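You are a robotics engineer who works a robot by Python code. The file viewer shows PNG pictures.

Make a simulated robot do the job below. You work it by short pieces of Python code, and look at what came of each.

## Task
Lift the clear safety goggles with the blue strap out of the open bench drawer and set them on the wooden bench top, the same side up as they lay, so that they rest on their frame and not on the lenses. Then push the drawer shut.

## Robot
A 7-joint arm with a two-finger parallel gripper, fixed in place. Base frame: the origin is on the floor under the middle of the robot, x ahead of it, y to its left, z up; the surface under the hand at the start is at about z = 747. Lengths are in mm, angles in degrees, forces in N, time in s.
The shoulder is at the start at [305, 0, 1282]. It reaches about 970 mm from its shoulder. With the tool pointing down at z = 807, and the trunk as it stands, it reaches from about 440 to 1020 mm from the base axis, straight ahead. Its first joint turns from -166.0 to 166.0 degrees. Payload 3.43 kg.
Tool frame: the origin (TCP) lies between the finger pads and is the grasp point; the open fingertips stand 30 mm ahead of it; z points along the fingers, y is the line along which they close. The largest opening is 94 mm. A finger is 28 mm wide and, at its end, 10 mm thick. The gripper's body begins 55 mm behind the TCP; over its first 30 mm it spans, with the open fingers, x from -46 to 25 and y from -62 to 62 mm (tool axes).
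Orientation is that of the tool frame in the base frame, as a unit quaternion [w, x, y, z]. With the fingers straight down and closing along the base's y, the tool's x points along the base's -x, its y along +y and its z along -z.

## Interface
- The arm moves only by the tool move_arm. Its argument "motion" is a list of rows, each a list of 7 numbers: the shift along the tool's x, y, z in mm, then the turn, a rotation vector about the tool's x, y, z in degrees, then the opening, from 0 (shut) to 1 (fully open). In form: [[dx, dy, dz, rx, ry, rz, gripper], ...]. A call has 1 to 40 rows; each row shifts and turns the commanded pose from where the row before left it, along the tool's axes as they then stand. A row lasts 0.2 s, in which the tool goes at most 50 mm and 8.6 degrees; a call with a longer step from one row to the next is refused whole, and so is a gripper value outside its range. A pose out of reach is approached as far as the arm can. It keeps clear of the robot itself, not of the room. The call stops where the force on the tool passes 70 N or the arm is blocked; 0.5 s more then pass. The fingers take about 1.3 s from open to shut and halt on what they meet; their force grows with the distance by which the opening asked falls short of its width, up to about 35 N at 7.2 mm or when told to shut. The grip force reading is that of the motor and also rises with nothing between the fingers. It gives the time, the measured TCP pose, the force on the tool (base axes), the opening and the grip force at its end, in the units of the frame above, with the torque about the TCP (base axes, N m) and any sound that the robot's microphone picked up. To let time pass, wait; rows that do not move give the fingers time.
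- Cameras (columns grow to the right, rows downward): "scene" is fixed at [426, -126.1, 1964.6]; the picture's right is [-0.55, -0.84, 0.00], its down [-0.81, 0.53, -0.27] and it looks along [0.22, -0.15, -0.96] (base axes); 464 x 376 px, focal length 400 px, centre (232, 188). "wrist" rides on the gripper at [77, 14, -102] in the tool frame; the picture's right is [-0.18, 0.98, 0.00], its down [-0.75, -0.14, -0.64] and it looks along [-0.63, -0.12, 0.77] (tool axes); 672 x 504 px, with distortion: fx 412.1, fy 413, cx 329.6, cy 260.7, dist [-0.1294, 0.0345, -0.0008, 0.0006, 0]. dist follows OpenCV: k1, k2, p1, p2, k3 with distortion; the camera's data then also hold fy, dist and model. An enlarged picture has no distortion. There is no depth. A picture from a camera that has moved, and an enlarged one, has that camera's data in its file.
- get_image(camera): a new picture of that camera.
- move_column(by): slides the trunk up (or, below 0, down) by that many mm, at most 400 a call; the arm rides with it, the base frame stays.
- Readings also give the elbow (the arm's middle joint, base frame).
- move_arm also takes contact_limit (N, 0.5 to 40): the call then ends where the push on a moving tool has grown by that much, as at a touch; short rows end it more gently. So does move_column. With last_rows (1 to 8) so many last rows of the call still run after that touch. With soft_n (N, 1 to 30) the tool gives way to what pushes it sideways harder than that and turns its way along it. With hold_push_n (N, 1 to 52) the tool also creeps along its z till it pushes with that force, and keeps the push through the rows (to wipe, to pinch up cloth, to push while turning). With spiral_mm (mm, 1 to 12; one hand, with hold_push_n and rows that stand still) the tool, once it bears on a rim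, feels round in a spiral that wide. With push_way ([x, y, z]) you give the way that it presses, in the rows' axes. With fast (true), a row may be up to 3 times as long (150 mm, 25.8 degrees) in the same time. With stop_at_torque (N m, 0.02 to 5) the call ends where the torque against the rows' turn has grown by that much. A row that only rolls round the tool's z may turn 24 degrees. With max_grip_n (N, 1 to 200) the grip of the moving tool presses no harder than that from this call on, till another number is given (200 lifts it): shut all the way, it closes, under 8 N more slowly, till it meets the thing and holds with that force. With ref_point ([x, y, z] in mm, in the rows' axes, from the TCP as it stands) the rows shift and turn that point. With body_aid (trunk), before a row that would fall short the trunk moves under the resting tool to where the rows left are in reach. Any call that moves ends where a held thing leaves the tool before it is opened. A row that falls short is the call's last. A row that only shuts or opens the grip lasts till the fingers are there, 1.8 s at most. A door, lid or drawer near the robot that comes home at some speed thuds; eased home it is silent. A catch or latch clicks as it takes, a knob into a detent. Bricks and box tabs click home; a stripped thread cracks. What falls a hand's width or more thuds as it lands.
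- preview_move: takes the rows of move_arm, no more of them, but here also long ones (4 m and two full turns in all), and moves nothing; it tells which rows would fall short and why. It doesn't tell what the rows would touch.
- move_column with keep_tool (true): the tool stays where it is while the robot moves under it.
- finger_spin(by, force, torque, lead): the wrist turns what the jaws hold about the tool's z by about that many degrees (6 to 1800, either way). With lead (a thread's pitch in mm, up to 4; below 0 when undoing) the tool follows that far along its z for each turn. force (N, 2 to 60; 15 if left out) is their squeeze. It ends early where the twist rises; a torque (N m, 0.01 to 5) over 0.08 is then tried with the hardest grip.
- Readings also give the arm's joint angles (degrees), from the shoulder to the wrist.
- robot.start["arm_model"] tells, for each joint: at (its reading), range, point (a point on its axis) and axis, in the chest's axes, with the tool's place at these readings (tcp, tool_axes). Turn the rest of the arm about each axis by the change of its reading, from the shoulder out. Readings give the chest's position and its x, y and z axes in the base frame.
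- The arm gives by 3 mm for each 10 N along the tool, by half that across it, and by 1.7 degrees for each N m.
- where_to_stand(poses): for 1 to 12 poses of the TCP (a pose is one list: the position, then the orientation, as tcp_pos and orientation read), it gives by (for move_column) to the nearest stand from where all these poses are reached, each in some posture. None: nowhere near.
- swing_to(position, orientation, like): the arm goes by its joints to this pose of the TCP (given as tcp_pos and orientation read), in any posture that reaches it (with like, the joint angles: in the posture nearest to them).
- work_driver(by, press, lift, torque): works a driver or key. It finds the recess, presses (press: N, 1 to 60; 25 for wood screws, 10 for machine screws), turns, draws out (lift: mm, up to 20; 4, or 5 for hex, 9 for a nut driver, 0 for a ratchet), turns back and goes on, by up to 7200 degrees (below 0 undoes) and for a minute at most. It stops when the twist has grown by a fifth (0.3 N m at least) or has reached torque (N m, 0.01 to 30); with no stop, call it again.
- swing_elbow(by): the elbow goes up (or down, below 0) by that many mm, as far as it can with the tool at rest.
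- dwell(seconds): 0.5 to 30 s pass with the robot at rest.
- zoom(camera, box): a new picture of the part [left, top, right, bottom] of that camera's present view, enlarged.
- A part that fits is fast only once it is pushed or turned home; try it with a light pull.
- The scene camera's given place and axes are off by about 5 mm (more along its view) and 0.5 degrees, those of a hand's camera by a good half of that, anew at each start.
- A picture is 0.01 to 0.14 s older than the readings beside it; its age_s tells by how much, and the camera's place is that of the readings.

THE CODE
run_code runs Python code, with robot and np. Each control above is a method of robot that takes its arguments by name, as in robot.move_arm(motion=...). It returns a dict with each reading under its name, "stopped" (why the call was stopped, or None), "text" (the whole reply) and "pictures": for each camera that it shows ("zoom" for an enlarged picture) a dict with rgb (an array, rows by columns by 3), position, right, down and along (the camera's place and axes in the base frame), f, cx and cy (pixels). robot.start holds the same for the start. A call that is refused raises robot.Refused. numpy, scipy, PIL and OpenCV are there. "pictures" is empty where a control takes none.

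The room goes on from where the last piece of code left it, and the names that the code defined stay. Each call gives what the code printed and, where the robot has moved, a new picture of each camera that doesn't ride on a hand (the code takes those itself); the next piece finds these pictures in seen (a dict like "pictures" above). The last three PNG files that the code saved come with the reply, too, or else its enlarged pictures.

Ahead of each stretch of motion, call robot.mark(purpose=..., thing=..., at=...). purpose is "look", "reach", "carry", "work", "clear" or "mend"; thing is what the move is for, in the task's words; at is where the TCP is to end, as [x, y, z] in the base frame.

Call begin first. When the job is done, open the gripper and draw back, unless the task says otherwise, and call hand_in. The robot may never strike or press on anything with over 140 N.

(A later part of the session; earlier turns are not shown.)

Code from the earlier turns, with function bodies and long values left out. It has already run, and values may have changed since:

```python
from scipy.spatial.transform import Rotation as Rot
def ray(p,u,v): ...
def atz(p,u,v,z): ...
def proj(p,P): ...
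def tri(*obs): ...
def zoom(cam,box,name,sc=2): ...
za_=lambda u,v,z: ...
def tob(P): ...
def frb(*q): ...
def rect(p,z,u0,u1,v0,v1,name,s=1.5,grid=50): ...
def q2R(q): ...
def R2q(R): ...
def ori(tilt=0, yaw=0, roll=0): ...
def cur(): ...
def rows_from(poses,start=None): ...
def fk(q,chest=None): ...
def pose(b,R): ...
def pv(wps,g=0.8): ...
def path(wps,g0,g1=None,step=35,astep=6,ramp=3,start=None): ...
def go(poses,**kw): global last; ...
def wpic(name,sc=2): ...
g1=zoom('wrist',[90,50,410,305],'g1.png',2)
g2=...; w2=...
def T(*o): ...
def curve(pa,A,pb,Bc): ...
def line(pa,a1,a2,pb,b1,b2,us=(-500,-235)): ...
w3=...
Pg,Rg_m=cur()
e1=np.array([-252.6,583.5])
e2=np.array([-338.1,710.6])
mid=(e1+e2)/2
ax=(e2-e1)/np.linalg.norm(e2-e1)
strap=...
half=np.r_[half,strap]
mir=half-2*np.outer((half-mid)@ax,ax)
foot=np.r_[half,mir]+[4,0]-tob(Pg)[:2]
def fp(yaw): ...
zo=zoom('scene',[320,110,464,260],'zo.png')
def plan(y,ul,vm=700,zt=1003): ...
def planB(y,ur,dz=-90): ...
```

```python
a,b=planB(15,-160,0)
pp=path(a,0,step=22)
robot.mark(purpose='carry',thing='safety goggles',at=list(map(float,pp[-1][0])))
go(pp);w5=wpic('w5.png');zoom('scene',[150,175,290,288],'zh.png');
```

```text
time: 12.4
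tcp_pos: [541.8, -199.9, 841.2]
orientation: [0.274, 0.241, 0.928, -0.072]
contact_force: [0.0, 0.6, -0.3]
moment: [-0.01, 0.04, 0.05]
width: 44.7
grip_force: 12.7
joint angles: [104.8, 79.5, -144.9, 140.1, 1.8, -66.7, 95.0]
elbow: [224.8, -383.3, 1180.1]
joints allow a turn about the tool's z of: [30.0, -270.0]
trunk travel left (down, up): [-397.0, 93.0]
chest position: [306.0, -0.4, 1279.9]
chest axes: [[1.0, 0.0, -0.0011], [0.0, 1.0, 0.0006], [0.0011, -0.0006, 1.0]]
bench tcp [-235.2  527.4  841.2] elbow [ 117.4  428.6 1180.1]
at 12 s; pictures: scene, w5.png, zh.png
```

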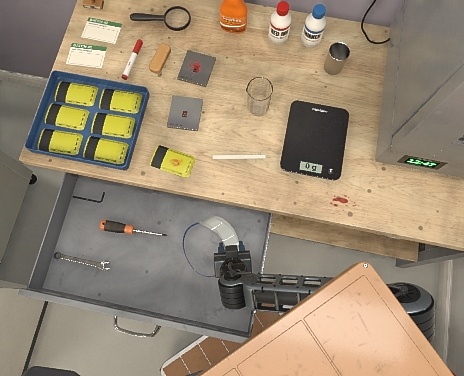

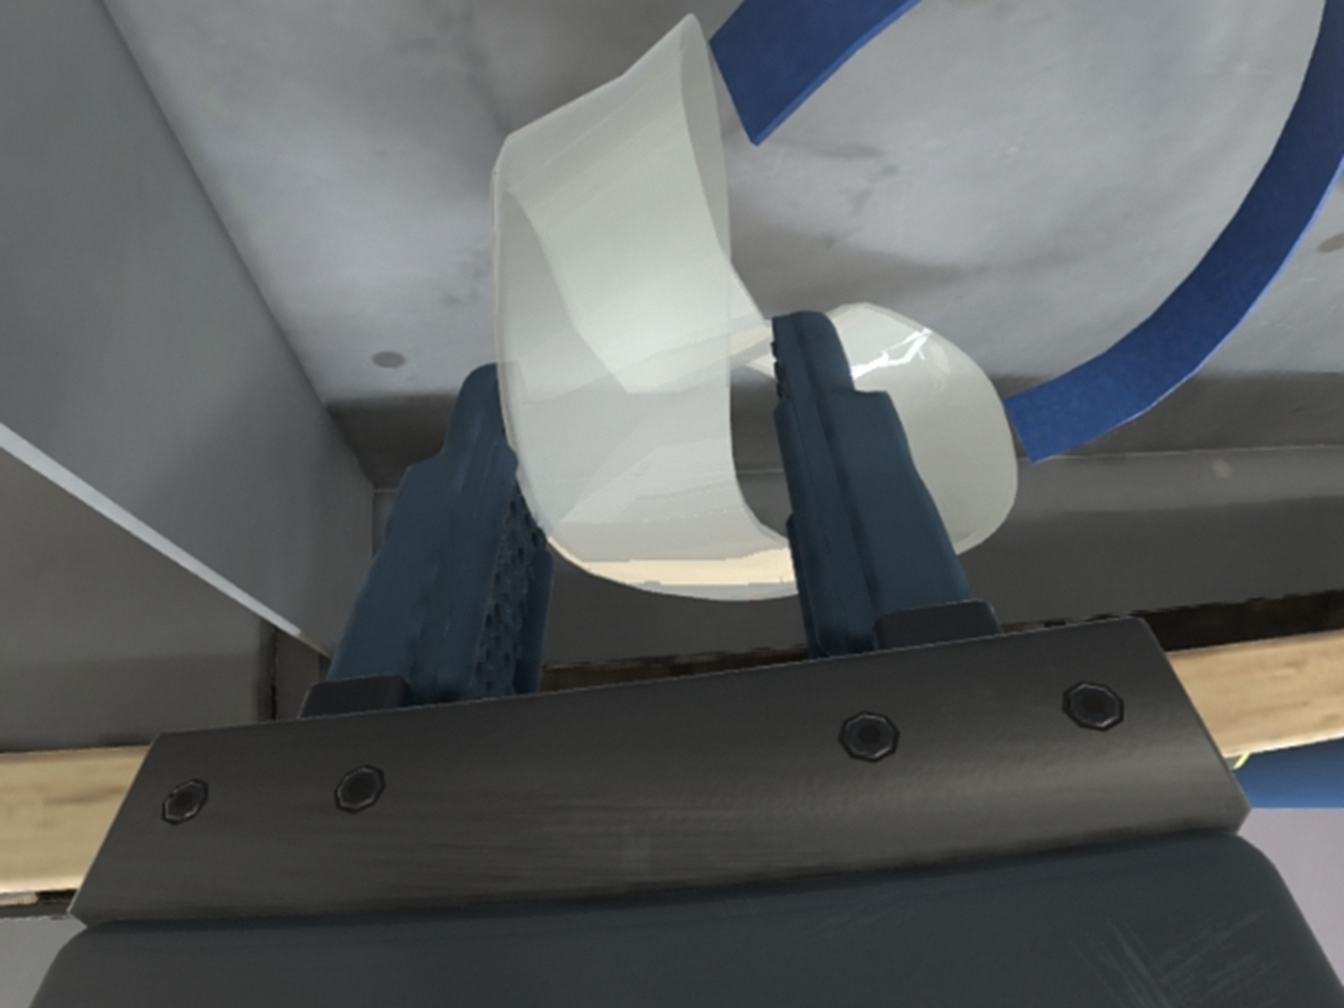

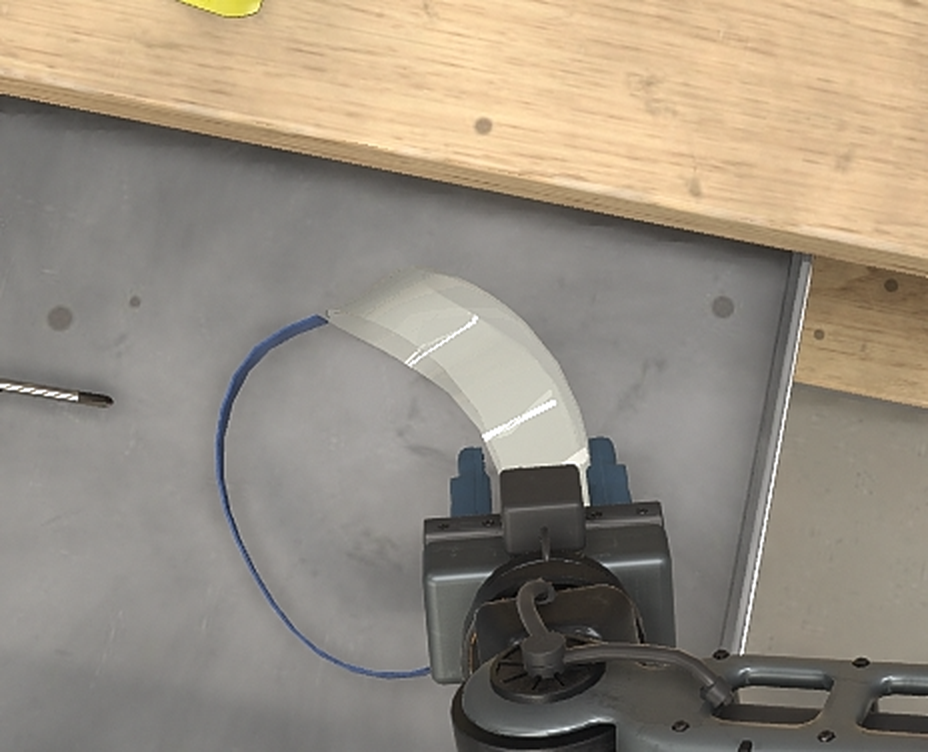

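```python
robot.mark(purpose='carry',thing='safety goggles',at=list(map(float,frb(222,692,995))))
last=robot.move_column(by=90);print(last['stopped'],tob(last['tcp_pos']),last['width'])
pp=path([([-160,531,992],ori(33,15)),([-30,606,1010],ori(33,3)),([222,692,995],ori(33,-25))],0,step=35)
t=robot.preview_move(motion=rows_from(pp))['text'];print(len(pp),t)
if 'every row' in t and not last['stopped']:
    go(pp);w6=wpic('w6.png');zo2=zoom('scene',[340,140,464,280],'zh.png')
```

```text
None [-234.7  529.1  928.7] 44.7
17 every row is in reach
time: 18.1
tcp_pos: [340.1, -644.2, 994.7]
orientation: [0.233, 0.545, 0.789, -0.162]
contact_force: [-0.3, 0.2, -1.8]
moment: [0.04, 0.02, 0.02]
width: 44.7
grip_force: 12.1
joint angles: [121.0, 101.0, -136.6, 94.1, 51.0, -22.4, 76.5]
elbow: [120.6, -355.2, 1421.3]
joints allow a turn about the tool's z of: [0.0, -270.0]
trunk travel left (down, up): [-487.0, 3.0]
chest position: [306.9, -1.2, 1372.0]
chest axes: [[1.0, 0.0, -0.0009], [0.0, 1.0, 0.001], [0.0009, -0.001, 1.0]]
bench tcp [223.6 693.3 994.7] elbow [ 170.   334.4 1421.3]
at 18 s; pictures: scene, w6.png, zh.png
```

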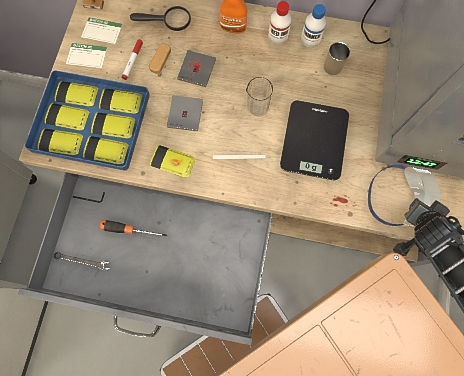

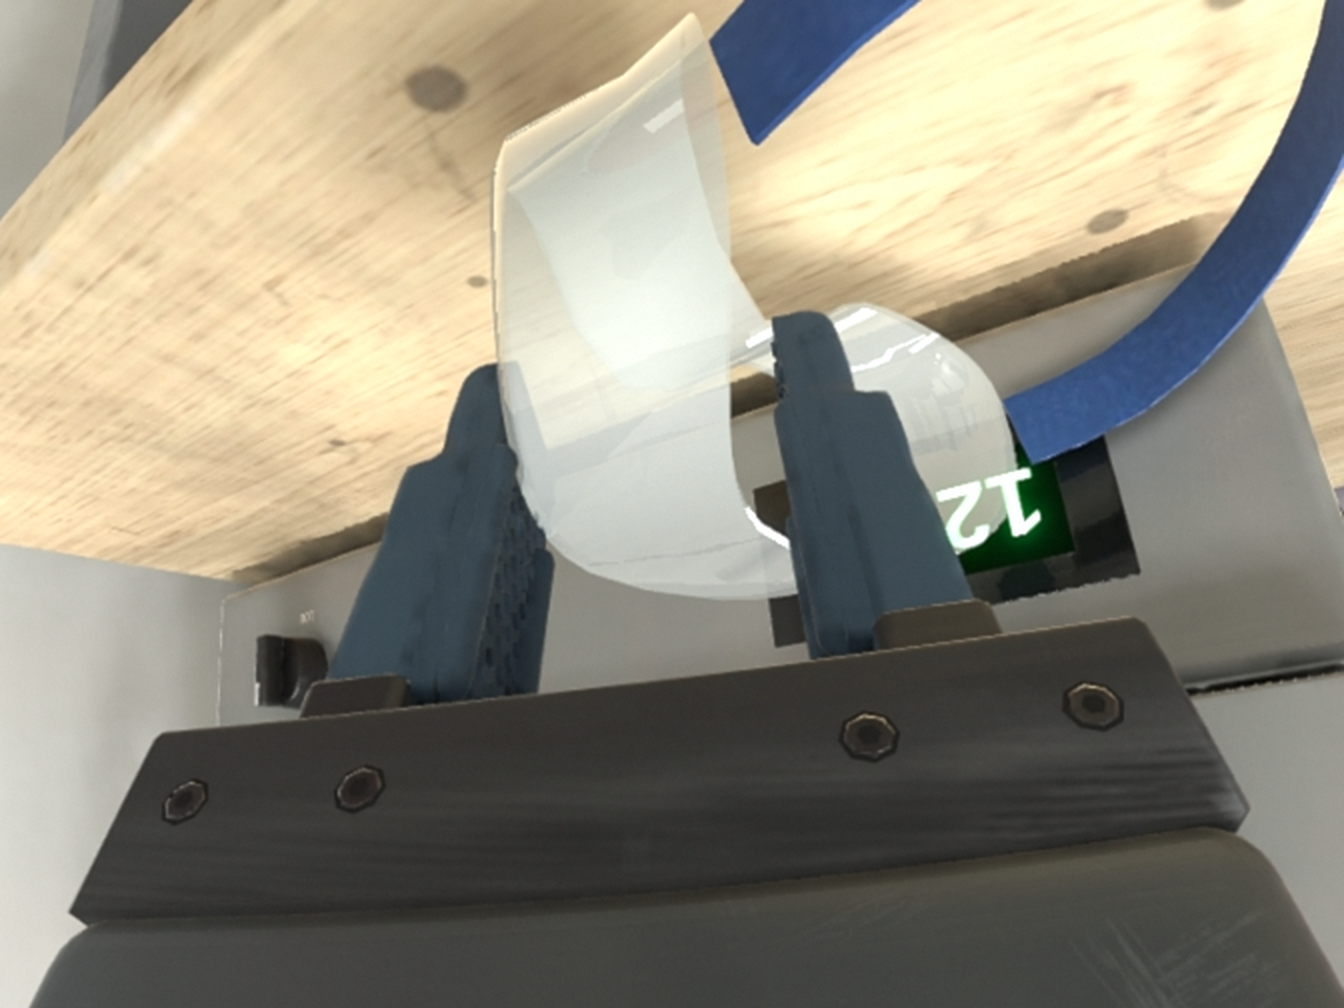

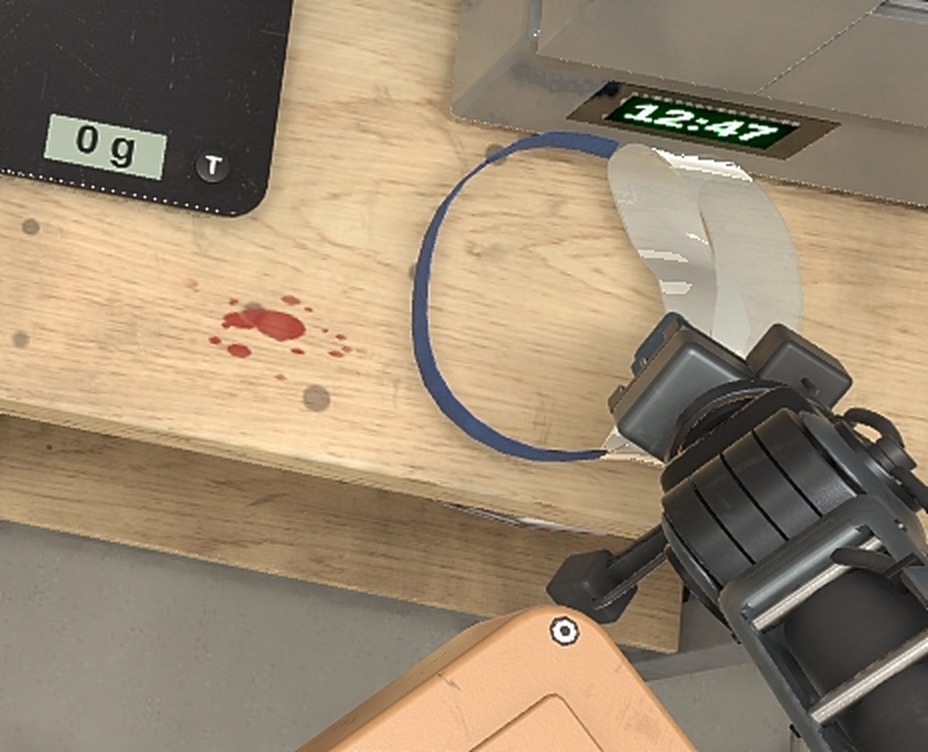

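```python
for z in (897,900,903):
    print(z,'edge',[tob(atz(w6,u/2,v/2,z))[:2] for u,v in [(20,275),(110,180),(290,10)]],'spots',[tob(atz(w6,u/2,v/2,z))[:2] for u,v in [(437,88),(477,282),(1107,220)]])
print('scene spots',[tob(atz(zo,u/2,v/2,900))[:2] for u,v in [(710,591),(796,508),(525,294)]])
for z in (905,910,915):print('oven',tob(atz(w6,1100/2,297/2,z)),tob(atz(w6,750/2,412/2,z)),tob(atz(zo,600/2,283/2,z)))
print(tob(last['tcp_pos'])[:2]+fp(-25).min(0),tob(last['tcp_pos'])[:2]+fp(-25).max(0))
Rplace=Rot.from_euler('z',-33,degrees=True).as_matrix()@Rg_m
print(Rot.from_matrix(Rplace@cur()[1].T).as_rotvec(degrees=True))
zd=zoom('scene',[0,160,280,376],'zd.png')
```

```text
897 edge [array([387.4, 647.5]), array([334.2, 648.3]), array([265.4, 650.3])] spots [array([259.3, 681.6]), array([303.8, 737.7]), array([145. , 834.5])]
900 edge [array([382.5, 646.3]), array([330.5, 647.1]), array([263.1, 649. ])] spots [array([257.1, 679.7]), array([300.7, 734.5]), array([145.3, 829.3])]
903 edge [array([377.6, 645.1]), array([326.7, 645.9]), array([260.8, 647.8])] spots [array([255. , 677.8]), array([297.6, 731.4]), array([145.6, 824. ])]
scene spots [array([255.2, 668.5]), array([297.9, 723. ]), array([142.8, 817.2])]
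oven [152.6 866.  905. ] [281.5 861.5 905. ] [181.5 829.6 905. ]
oven [152.9 855.6 910. ] [276.9 851.2 910. ] [179.7 827.5 910. ]
oven [153.1 845.1 915. ] [272.3 841.  915. ] [177.8 825.4 915. ]
[103.1 657.6] [261.2 819. ]
[-0.  -0.1 -0.3]
at 18 s; pictures: zd.png
```

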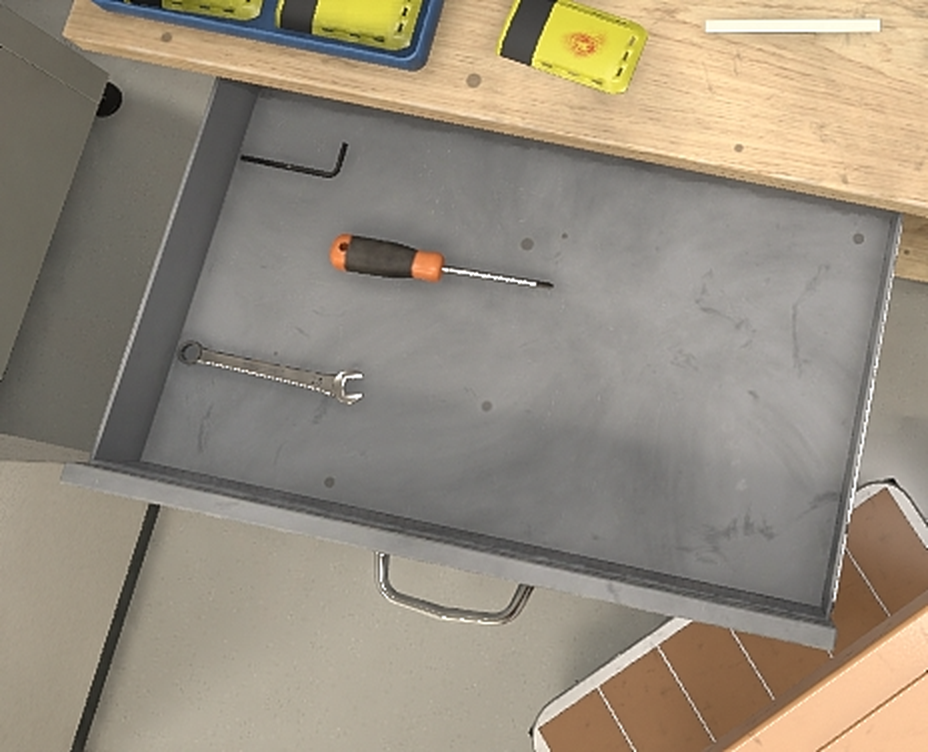

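```python
Rc=cur()[1]
pp=[(frb(223.6,v,z),Rc,0) for v,z in [(695,990),(696.5,985),(697.5,980),(697.5,977),(697.5,975),(697.5,973.5),(697.5,972),(697.5,970.5),(697.5,969),(697.5,967.5),(697.5,966)]]
robot.mark(purpose='carry',thing='safety goggles',at=list(map(float,frb(223.6,697.5,971))))
go(pp,contact_limit=2.5);w7=wpic('w7.png');zo2=zoom('scene',[340,140,464,280],'zh.png')
```

```text
time: 20.4
tcp_pos: [343.8, -645.2, 972.8]
orientation: [0.233, 0.545, 0.789, -0.161]
contact_force: [0.7, 0.3, -0.9]
moment: [0.0, 0.01, -0.02]
width: 44.7
grip_force: 12.6
joint angles: [121.5, 96.9, -135.1, 91.9, 49.5, -23.8, 74.8]
elbow: [118.2, -357.1, 1397.5]
joints allow a turn about the tool's z of: [0.0, -270.0]
trunk travel left (down, up): [-489.0, 1.0]
chest position: [306.2, 0.2, 1373.3]
chest axes: [[1.0, 0.0, -0.0009], [0.0, 1.0, 0.001], [0.0009, -0.001, 1.0]]
stopped in row 9: the force on the tool changed by as much as was asked; the commanded pose now lies on the row's line, as far along as the tool got
bench tcp [221.8 696.6 972.8] elbow [ 173.1  334.  1397.5]
at 20 s; pictures: scene, w7.png, zh.png
```

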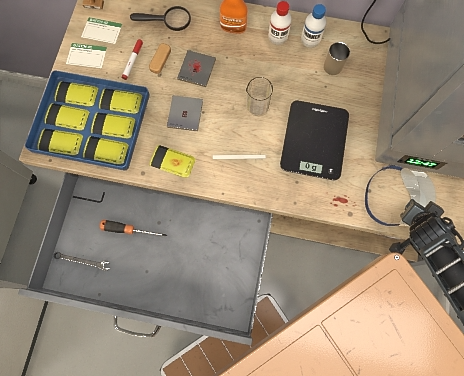

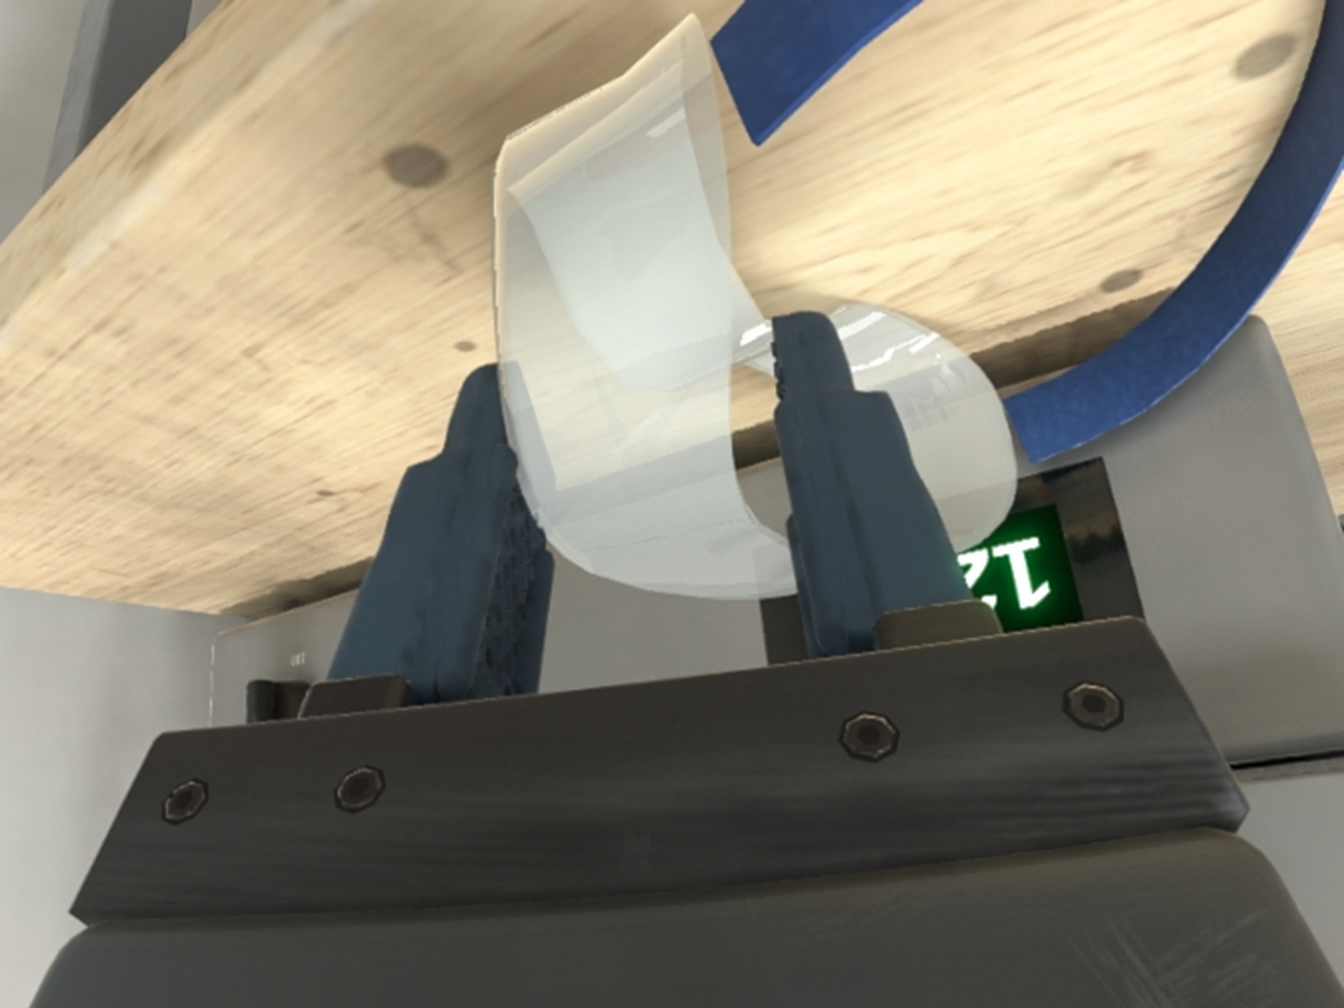

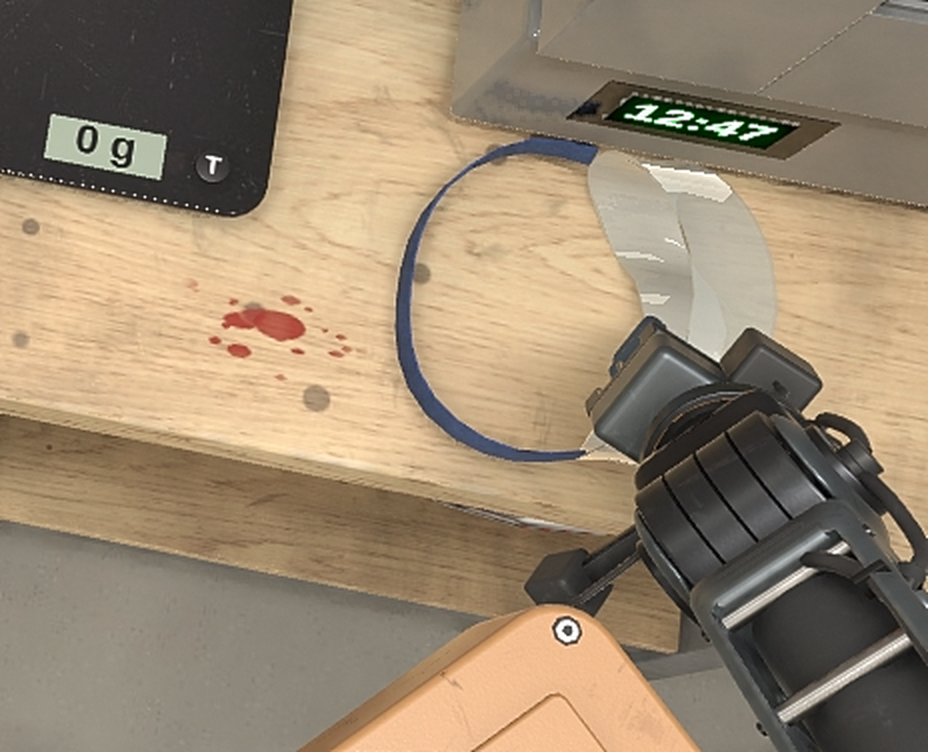

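```python
P,R=cur()
rows=[[0,0,0,0,0,0,0.7],[0,0,-8,0,0,0,0.7],[0,0,-16,0,0,0,0.7],[0,0,-20,0,0,0,0.7],[0,0,-14,0,0,0,0.7]]
t=robot.preview_move(motion=rows)['text'];print(t)
if 'every row' in t:
    robot.mark(purpose='clear',thing='safety goggles',at=list(map(float,P-58*R[:,2])))
    last=robot.move_arm(motion=rows);print(last['text'],tob(last['tcp_pos']))
    w8=wpic('w8.png');zo2=zoom('scene',[340,140,464,280],'zh.png')
```

```text
every row is in reach
time: 22.3
tcp_pos: [331.7, -617.2, 1020.8]
orientation: [0.234, 0.545, 0.789, -0.159]
contact_force: [0.1, 0.2, -0.5]
moment: [0.02, -0.05, -0.02]
width: 65.3
grip_force: 0.1
joint angles: [120.8, 108.1, -141.1, 101.5, 42.9, -20.0, 90.1]
elbow: [126.6, -348.3, 1466.0]
joints allow a turn about the tool's z of: [0.0, -270.0]
trunk travel left (down, up): [-489.0, 1.0]
chest position: [306.2, 0.2, 1373.4]
chest axes: [[1.0, 0.0, -0.0009], [0.0, 1.0, 0.0009], [0.0009, -0.0009, 1.0]] [ 210.2  668.4 1020.8]
at 22 s; pictures: scene, w8.png, zh.png
```

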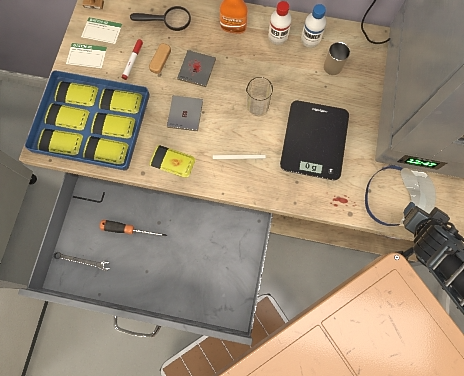

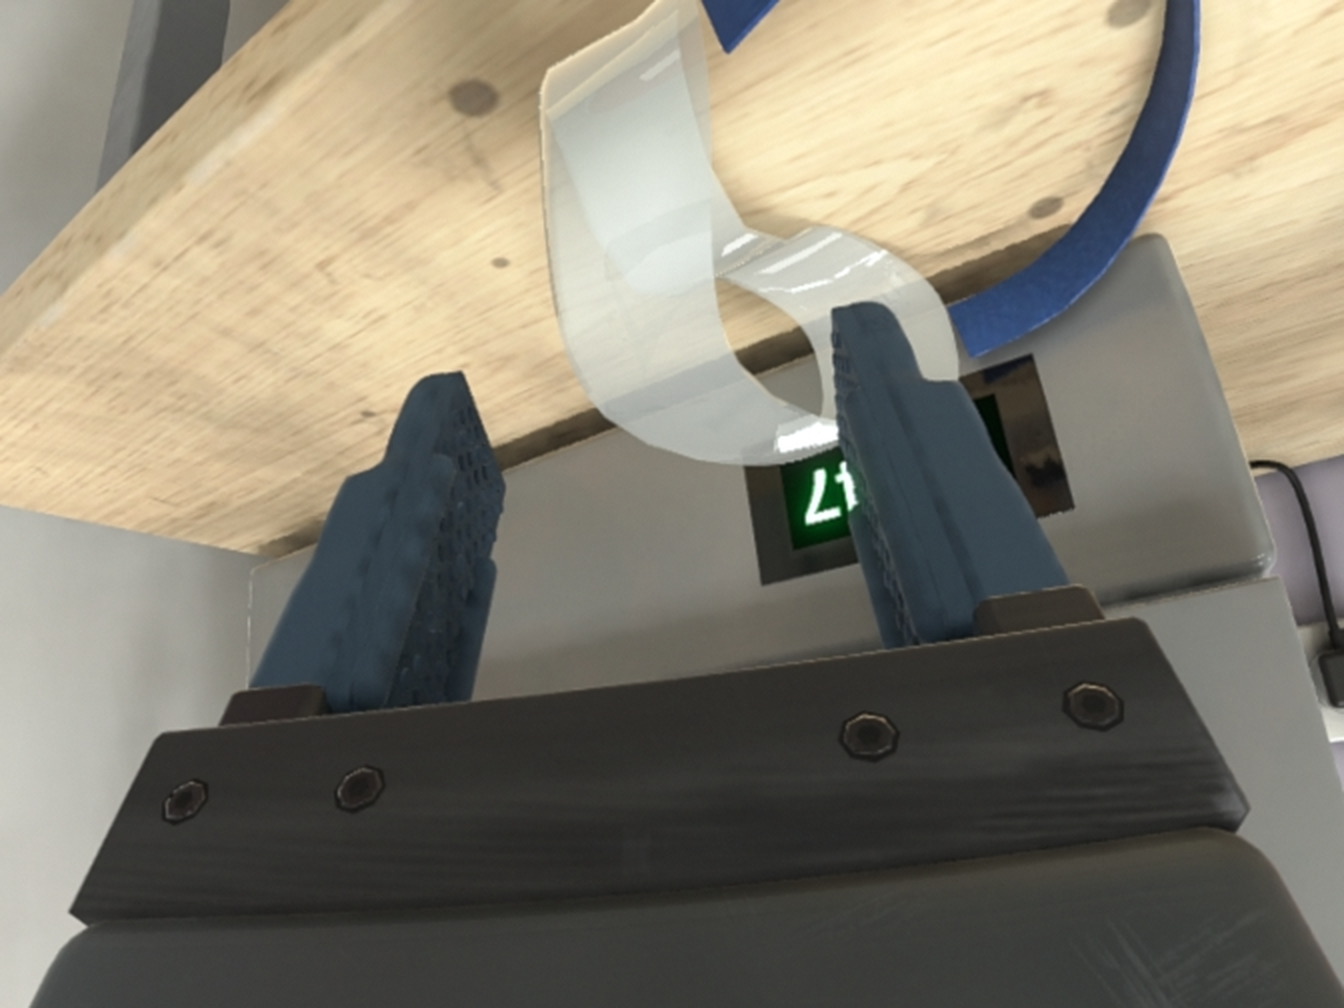

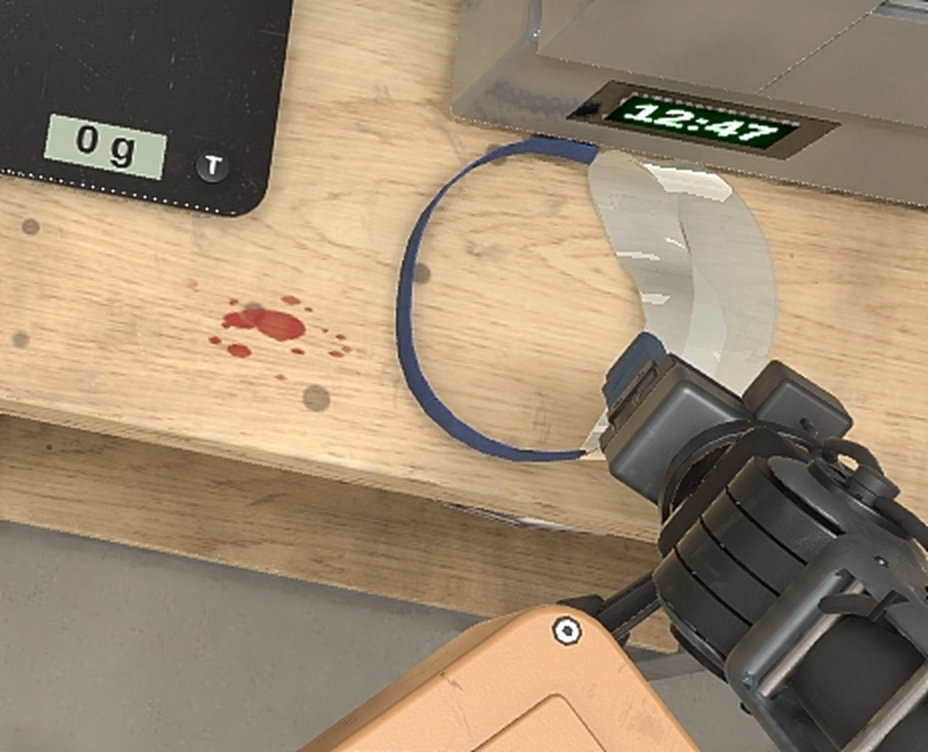

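```python
print('front',[tob(atz(zd,u/2,v/2,860)) for u,v in [(61,481),(833,652),(66,464),(836,630)]])
print('handle',[tob(atz(zd,u/2,v/2,805)) for u,v in [(376,555),(388,604),(505,624),(533,588)]])
def tipp(u,v,z,R):return (np.array([u,v,z])-30*tob(R[:,2]),R)
def planD(u,t0,t1,y0,y1,zt=785):
    R0=ori(t0,y0)
    A=[([90,610,1020],ori(33,-20)),([-170,520,950],ori((33+t0)/2,(y0-20)/2)),tipp(u+15,310,895,R0),tipp(u,280,850,R0),tipp(u,283,zt,R0)]
    Bp=[tipp(u,v,zt,ori(t0+(t1-t0)*min(1,(v-300)/300),y0+(y1-y0)*min(1,(v-300)/300))) for v in (300,400,500,600,710)]
    return A,Bp
for u in (-340,):
  for t0 in (38,50,65):
    for y0 in (0,20):
        A,Bp=planD(u,t0,70,y0,0);p1=path(A,0.7,0,step=42);p2=path(Bp,0,start=p1[-1][:2],step=50,astep=8,ramp=1)
        t=robot.preview_move(motion=rows_from(p1+p2))['text'];print(u,t0,y0,len(p1),len(p2),t[:200])
```

```text
front [array([-768.8,  296.2,  860. ]), array([-136. ,  287.1,  860. ]), array([-769.2,  309.6,  860. ]), array([-136.5,  303.4,  860. ])]
handle [array([-519.6,  284.1,  805. ]), array([-499.6,  248.7,  805. ]), array([-401. ,  251.9,  805. ]), array([-385. ,  283.6,  805. ])]
-340 38 0 22 9 would fall short: row 4, 13, 14, 15, 16, 17, 18, 19, 20, 21, 22 (row 4: the arm would meet the robot's body; short by 37.0 mm and 1.0 degrees; another posture of the arm reaches the last pose; with bo
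-340 38 20 22 9 would fall short: row 4, 13, 14, 15, 16, 17, 18, 19, 20, 21, 22 (row 4: the arm would meet the robot's body; short by 35.0 mm and 1.0 degrees; another posture of the arm reaches the last pose; with bo
-340 50 0 22 9 would fall short: row 4, 12, 13, 14, 15, 16, 17, 18, 19, 20, 21, 22 (row 4: the arm would meet the robot's body; short by 37.0 mm and 1.0 degrees; another posture of the arm reaches the last pose; wit
-340 50 20 22 9 would fall short: row 4, 12, 13, 14, 15, 16, 17, 18, 19, 20, 21, 22 (row 4: the arm would meet the robot's body; short by 35.0 mm and 1.0 degrees; another posture of the arm reaches the last pose; wit
-340 65 0 22 9 would fall short: row 4, 11, 12, 13, 14, 15, 16, 17, 18, 19, 20, 21, 22 (row 4: the arm would meet the robot's body; short by 38.0 mm and 1.0 degrees; another posture of the arm reaches the last pose;
-340 65 20 22 9 would fall short: row 4, 11, 12, 13, 14, 15, 16, 17, 18, 19, 20, 21, 22 (row 4: the arm would meet the robot's body; short by 35.0 mm and 1.0 degrees; another posture of the arm reaches the last pose;
at 22 s; pictures: scene
```

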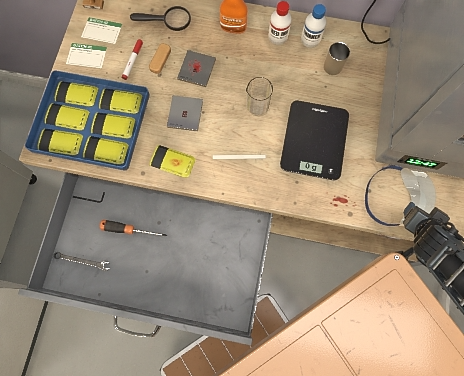

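```python
def pvp(p):return robot.preview_move(motion=rows_from(p))['text'].replace('; with body_aid the robot looks for a place from which the rows are in reach','')
for name,A in {
 'a':[([80,665,1005],ori(30,-20)),([-200,600,965],ori(25,-5)),([-400,480,935],ori(25,10))],
 'b':[([80,650,1000],ori(25,-15)),([-200,570,950],ori(20,0)),([-400,420,925],ori(25,15))],
 'c':[([100,620,990],ori(25,-15)),([-150,540,930],ori(20,0)),([-340,400,920],ori(25,15))],
 'd':[([80,690,1010],ori(30,-15)),([-200,680,990],ori(25,0)),([-480,480,935],ori(25,15))],
}.items():
    p1=path(A,0.7,0,step=42);print(name,len(p1),pvp(p1))
    for u in (-340,-560):
      for t0,y0 in((35,0),(38,25)):
        R0=ori(t0,y0);A2=A[:2]+([A[2]] if u<-400 else [([-325,430,925],ori(28,y0*0.7))])+[tipp(u+5,300,890,R0),tipp(u,280,850,R0),tipp(u,283,785,R0)]
        p1=path(A2,0.7,0,step=42);print('   ',u,t0,y0,len(p1),pvp(p1))
```

```text
a 18 every row is in reach
    -340 35 0 24 would fall short: row 18, 19, 20, 21, 22, 23, 24 (row 18: joint 3, 4 at its end (1 is at the shoulder); short by 41.0 mm and 2.0 degrees; another posture of the arm reaches the last pose)
    -340 38 25 24 would fall short: row 17, 18, 19, 20, 21, 22, 23, 24 (row 17: joint 3, 4 at its end (1 is at the shoulder); short by 20.0 mm and 2.0 degrees; another posture of the arm reaches the last pose)
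    -560 35 0 27 every row is in reach
    -560 38 25 27 every row is in reach
b 19 every row is in reach
    -340 35 0 24 would fall short: row 17, 18, 19, 20, 21, 22, 23, 24 (row 17: joint 3, 4 at its end (1 is at the shoulder); short by 7.0 mm and 0.0 degrees; another posture of the arm reaches the last pose)
    -340 38 25 24 would fall short: row 17, 18, 19, 20, 21, 22, 23, 24 (row 17: joint 3, 4 at its end (1 is at the shoulder); short by 24.0 mm and 2.0 degrees; another posture of the arm reaches the last pose)
    -560 35 0 26 every row is in reach
    -560 38 25 26 every row is in reach
c 18 would fall short: row 17 (row 17: joint 3, 4 at its end (1 is at the shoulder); short by 22.0 mm and 2.0 degrees; another posture of the arm reaches the last pose)
    -340 35 0 23 would fall short: row 17, 18, 19, 20, 21, 22, 23 (row 17: joint 3, 4 at its end (1 is at the shoulder); short by 42.0 mm and 2.0 degrees; another posture of the arm reaches the last pose)
    -340 38 25 23 would fall short: row 16, 17, 18, 19, 20, 21, 22, 23 (row 16: joint 3, 4 at its end (1 is at the shoulder); short by 20.0 mm and 2.0 degrees; another posture of the arm reaches the last pose)
    -560 35 0 26 would fall short: row 16, 21, 22 (row 16: joint 3, 4 at its end (1 is at the shoulder); short by 42.0 mm and 2.0 degrees; another posture of the arm reaches the last pose)
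    -560 38 25 26 would fall short: row 16, 17 (row 16: joint 3, 4 at its end (1 is at the shoulder); short by 31.0 mm and 2.0 degrees; another posture of the arm reaches the last pose)
d 21 every row is in reach
    -340 35 0 26 would fall short: row 20, 21, 22, 23, 24, 25, 26 (row 20: joint 3, 4 at its end (1 is at the shoulder); short by 42.0 mm and 2.0 degrees; another posture of the arm reaches the last pose)
    -340 38 25 26 would fall short: row 19, 20, 21, 22, 23, 24, 25, 26 (row 19: joint 3, 4 at its end (1 is at the shoulder); short by 22.0 mm and 1.0 degrees; another posture of the arm reaches the last pose)
    -560 35 0 29 every row is in reach
    -560 38 25 29 every row is in reach
at 22 s; pictures: scene
```

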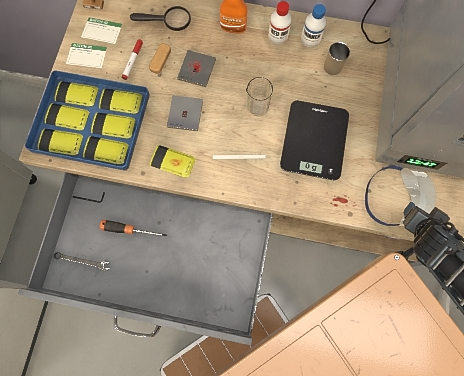

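```python
zs=zoom('scene',[0,290,106,376],'zs.png')
for u,um in ((-350,-420),(-350,-460),(-555,-420)):
  for t0,y0 in((35,0),(38,20),(50,20),(60,20),(50,0)):
    R0=ori(t0,y0)
    A2=[([80,660,1015],ori(28,-17)),([-200,580,955],ori(22,0)),([um,420,925],ori(25,y0*0.7)),tipp(min(u+5,(u+um)/2),295,890,ori(t0*0.85,y0)),tipp(u,278,845,R0),tipp(u,283,785,R0)]
    p1=path(A2,0.7,0,step=42)
    Bp=planD(u,t0,70,y0,0)[1];p2=path(Bp,0,start=p1[-1][:2],step=50,astep=8,ramp=1)
    print(u,um,t0,y0,len(p1),len(p2),pvp((p1+p2)[:40]))
```

```text
-350 -420 35 0 26 9 would fall short: row 22, 23, 24, 25, 26, 27, 28, 29, 30, 31, 32, 33, 34, 35 (row 22: joint 6, 7 at its end (1 is at the shoulder); short by 12.0 mm and 1.0 degrees; another posture of the arm reaches the last pose)
-350 -420 38 20 26 9 would fall short: row 22, 23, 24, 25, 26 (row 22: joint 3 at its end (1 is at the shoulder); short by 42.0 mm and 3.0 degrees; another posture of the arm reaches the last pose)
-350 -420 50 20 26 9 would fall short: row 21, 22, 23, 24, 25, 26 (row 21: joint 3, 6 at its end (1 is at the shoulder); short by 33.0 mm and 4.0 degrees; another posture of the arm reaches the last pose)
-350 -420 60 20 28 9 would fall short: row 21, 22, 23, 24, 25, 26, 27, 28, 29 (row 21: joint 3, 6 at its end (1 is at the shoulder); short by 7.0 mm and 1.0 degrees; another posture of the arm reaches the last pose)
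-350 -420 50 0 26 9 would fall short: row 21, 22, 23, 25, 26, 27, 28, 29, 30, 31, 32, 33, 34 (row 21: joint 6, 7 at its end (1 is at the shoulder); short by 20.0 mm and 3.0 degrees; another posture of the arm reaches the last pose)
-350 -460 35 0 27 9 would fall short: row 23, 24, 27, 28, 29, 30, 31, 32, 33, 34, 35, 36 (row 23: joint 6, 7 at its end (1 is at the shoulder); short by 17.0 mm and 1.0 degrees; another posture of the arm reaches the last pose)
-350 -460 38 20 27 9 would fall short: row 23, 24, 25, 26, 27, 28, 29, 30 (row 23: joint 3, 6 at its end (1 is at the shoulder); short by 23.0 mm and 2.0 degrees; another posture of the arm reaches the last pose)
-350 -460 50 20 27 9 would fall short: row 22, 23, 24, 25, 26, 27, 28 (row 22: joint 3, 6 at its end (1 is at the shoulder); short by 8.0 mm and 1.0 degrees; another posture of the arm reaches the last pose)
-350 -460 60 20 28 9 would fall short: row 22, 23, 24, 25, 26, 27, 28, 29 (row 22: joint 3, 6 at its end (1 is at the shoulder); short by 22.0 mm and 4.0 degrees; another posture of the arm reaches the last pose)
-350 -460 50 0 27 9 would fall short: row 22, 23, 24 (row 22: joint 6, 7 at its end (1 is at the shoulder); short by 24.0 mm and 3.0 degrees; another posture of the arm reaches the last pose)
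-555 -420 35 0 27 9 every row is in reach
-555 -420 38 20 26 9 every row is in reach
-555 -420 50 20 27 9 every row is in reach
-555 -420 60 20 28 9 every row is in reach
-555 -420 50 0 27 9 would fall short: row 24 (row 24: joint 6, 7 at its end (1 is at the shoulder); short by 27.0 mm and 5.0 degrees; another posture of the arm reaches the last pose)
at 22 s; pictures: scene, zs.png
```

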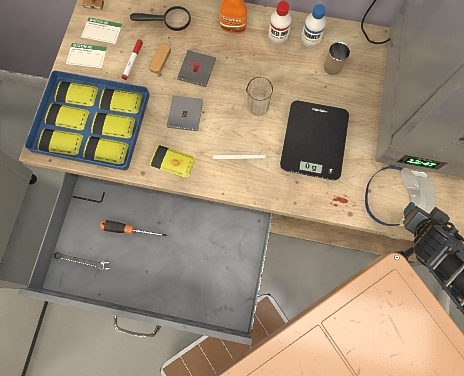

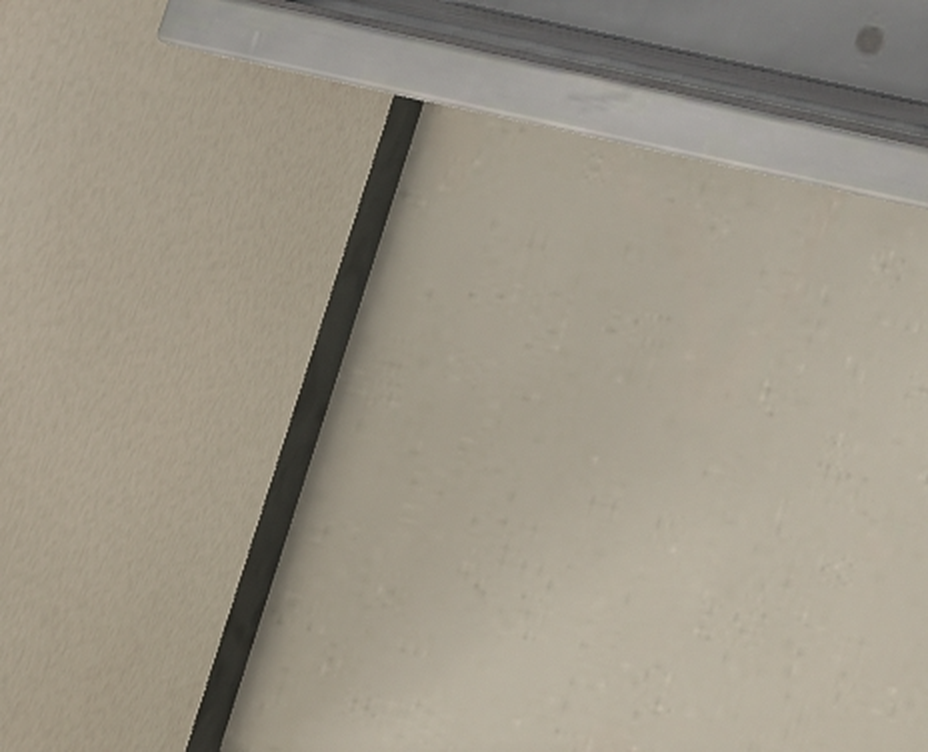

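```python
ud=-570;R0=ori(40,5)
A2=[([80,660,1015],ori(28,-17)),([-200,580,957],ori(25,-3)),([-430,420,925],ori(28,3)),tipp(ud+12,292,892,ori(35,5)),tipp(ud,274,845,R0),tipp(ud,282,785,R0)]
p1=path(A2,0.7,0,step=42)
Bp=planD(ud,40,70,5,0)[1];p2=path(Bp,0,start=p1[-1][:2],step=50,astep=8,ramp=1)
t=pvp(p1+p2);print(len(p1),t)
print(np.array([tob(P+30*R[:,2]) for P,R,g in p1]))
if 'every row' in t:
    robot.mark(purpose='reach',thing='drawer',at=list(map(float,p1[-1][0])))
    go(p1);w9=wpic('w9.png');zg=zoom('scene',[340,140,464,250],'zh.png')
```

```text
27 every row is in reach
[[ 203.   682.9  995.3]
 [ 175.1  681.6  994.3]
 [ 133.5  678.4  992. ]
 [  92.2  674.3  989.1]
 [  51.2  669.2  985.1]
 [  10.9  661.8  978.4]
 [ -28.5  652.3  969.9]
 [ -67.3  641.2  960.4]
 [-105.5  628.7  950.6]
 [-143.3  614.9  941.3]
 [-181.   600.2  933.1]
 [-218.4  584.2  926.7]
 [-254.5  565.5  921. ]
 [-289.3  544.5  915.7]
 [-322.8  521.6  910.8]
 [-355.4  497.2  906.5]
 [-387.   471.7  902.7]
 [-418.   445.3  899.6]
 [-448.1  417.9  897.4]
 [-476.6  388.9  896.5]
 [-504.   358.9  895.9]
 [-530.2  328.1  895.1]
 [-554.8  296.5  892.7]
 [-568.   277.1  865. ]
 [-570.   274.3  825. ]
 [-570.   278.   798. ]
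 [-570.   282.   785. ]]
time: 28.4
tcp_pos: [588.1, 225.0, 805.9]
orientation: [0.325, 0.314, 0.885, -0.116]
contact_force: [-0.8, 0.3, -0.4]
moment: [-0.03, 0.01, 0.02]
width: 0.1
grip_force: 24.8
joint angles: [3.2, 54.2, -126.9, 101.3, 29.9, -106.6, 159.3]
elbow: [619.9, 14.3, 1119.2]
joints allow a turn about the tool's z of: [70.0, -350.0]
trunk travel left (down, up): [-489.0, 1.0]
chest position: [306.3, 0.4, 1372.1]
chest axes: [[1.0, 0.0002, -0.0014], [-0.0002, 1.0, -0.0005], [0.0014, 0.0005, 1.0]]
bench tcp [-571.7  263.9  805.9] elbow [-443.1  433.8 1119.2]
at 28 s; pictures: scene, w9.png, zh.png
```

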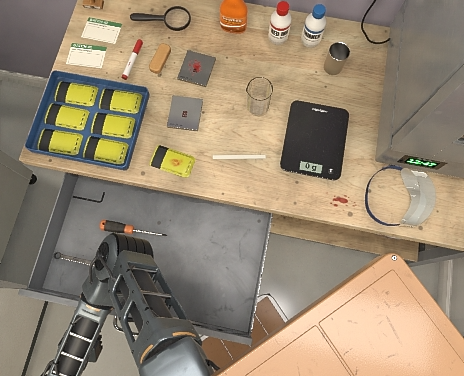

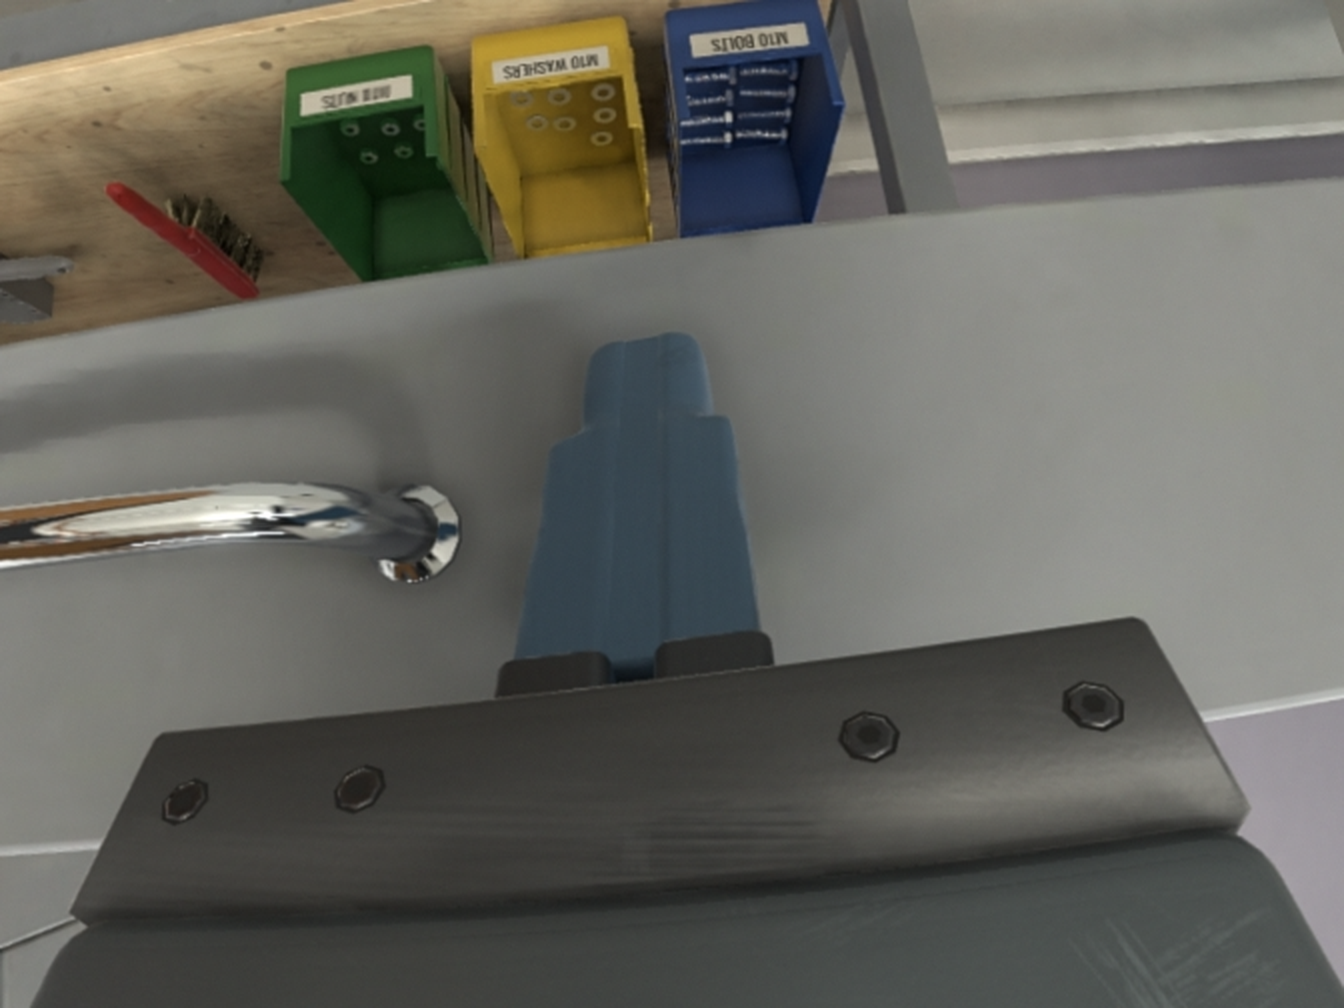

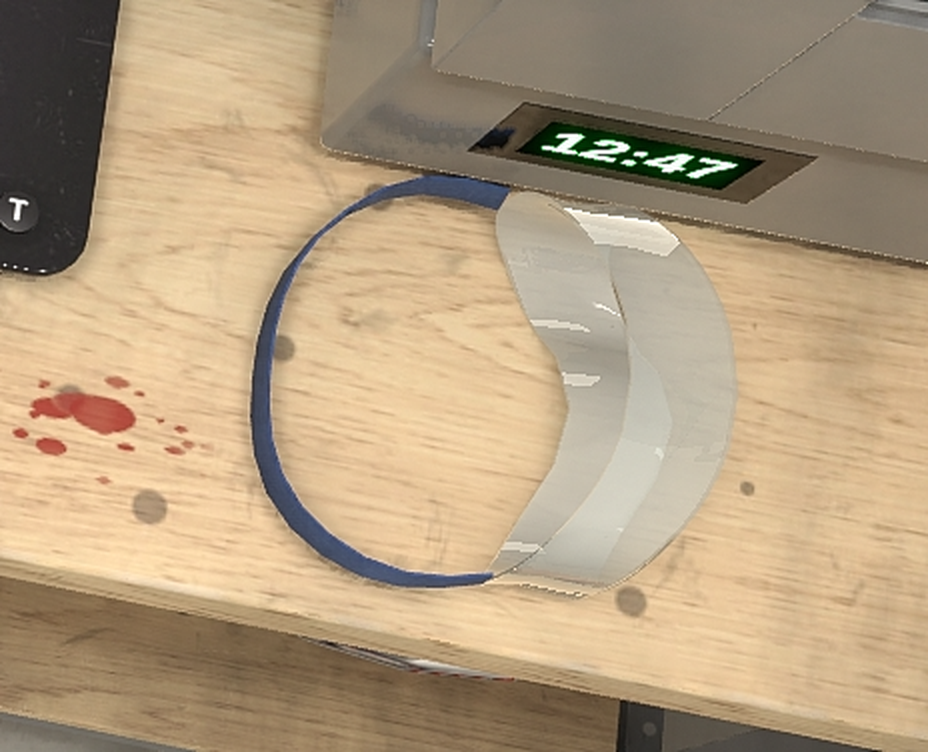

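```python
def atv(p,u,v,vv):
    o,d=ray(p,u,v);o=tob(o);d=tob(d);return o+d*(vv-o[1])/d[1]
print('panel bottom',atv(w9,650/2,241/2,305),'top',atv(w9,1280/2,706/2,305),'handle',atv(w9,420/2,532/2,305))
Bp=[tipp(ud,v,783,ori(40+30*np.clip((v-295)/300,0,1),5-5*np.clip((v-295)/300,0,1))) for v in (295,400,500,595,618)]
p2=path(Bp,0,step=20,ramp=5);t=pvp(p2);print(len(p2),t)
if 'every row' in t:
    robot.mark(purpose='work',thing='drawer',at=list(map(float,p2[-1][0])))
    go(p2);w10=wpic('w10.png');zg=zoom('scene',[20,140,290,290],'zh.png')
```

```text
panel bottom [-575.1  305.   739.6] top [-692.   305.   857.8] handle [-518.8  305.   798.8]
21 every row is in reach
time: 33.0
tcp_pos: [817.0, -4.8, 793.4]
orientation: [0.531, 0.31, 0.758, -0.218]
contact_force: [-3.4, 3.9, 0.0]
moment: [-0.04, -0.03, -0.04]
width: 0.1
grip_force: 24.9
joint angles: [28.5, 52.2, -129.2, 76.8, -3.3, -99.3, 137.2]
elbow: [582.8, -120.2, 1106.0]
joints allow a turn about the tool's z of: [70.0, -330.0]
trunk travel left (down, up): [-489.0, 1.0]
chest position: [306.3, -0.1, 1371.9]
chest axes: [[1.0, 0.0, -0.0015], [0.0, 1.0, -0.0002], [0.0015, 0.0002, 1.0]]
bench tcp [-567.1  588.2  793.4] elbow [-320.9  501.1 1106. ]
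at 33 s; pictures: scene, w10.png, zh.png
```

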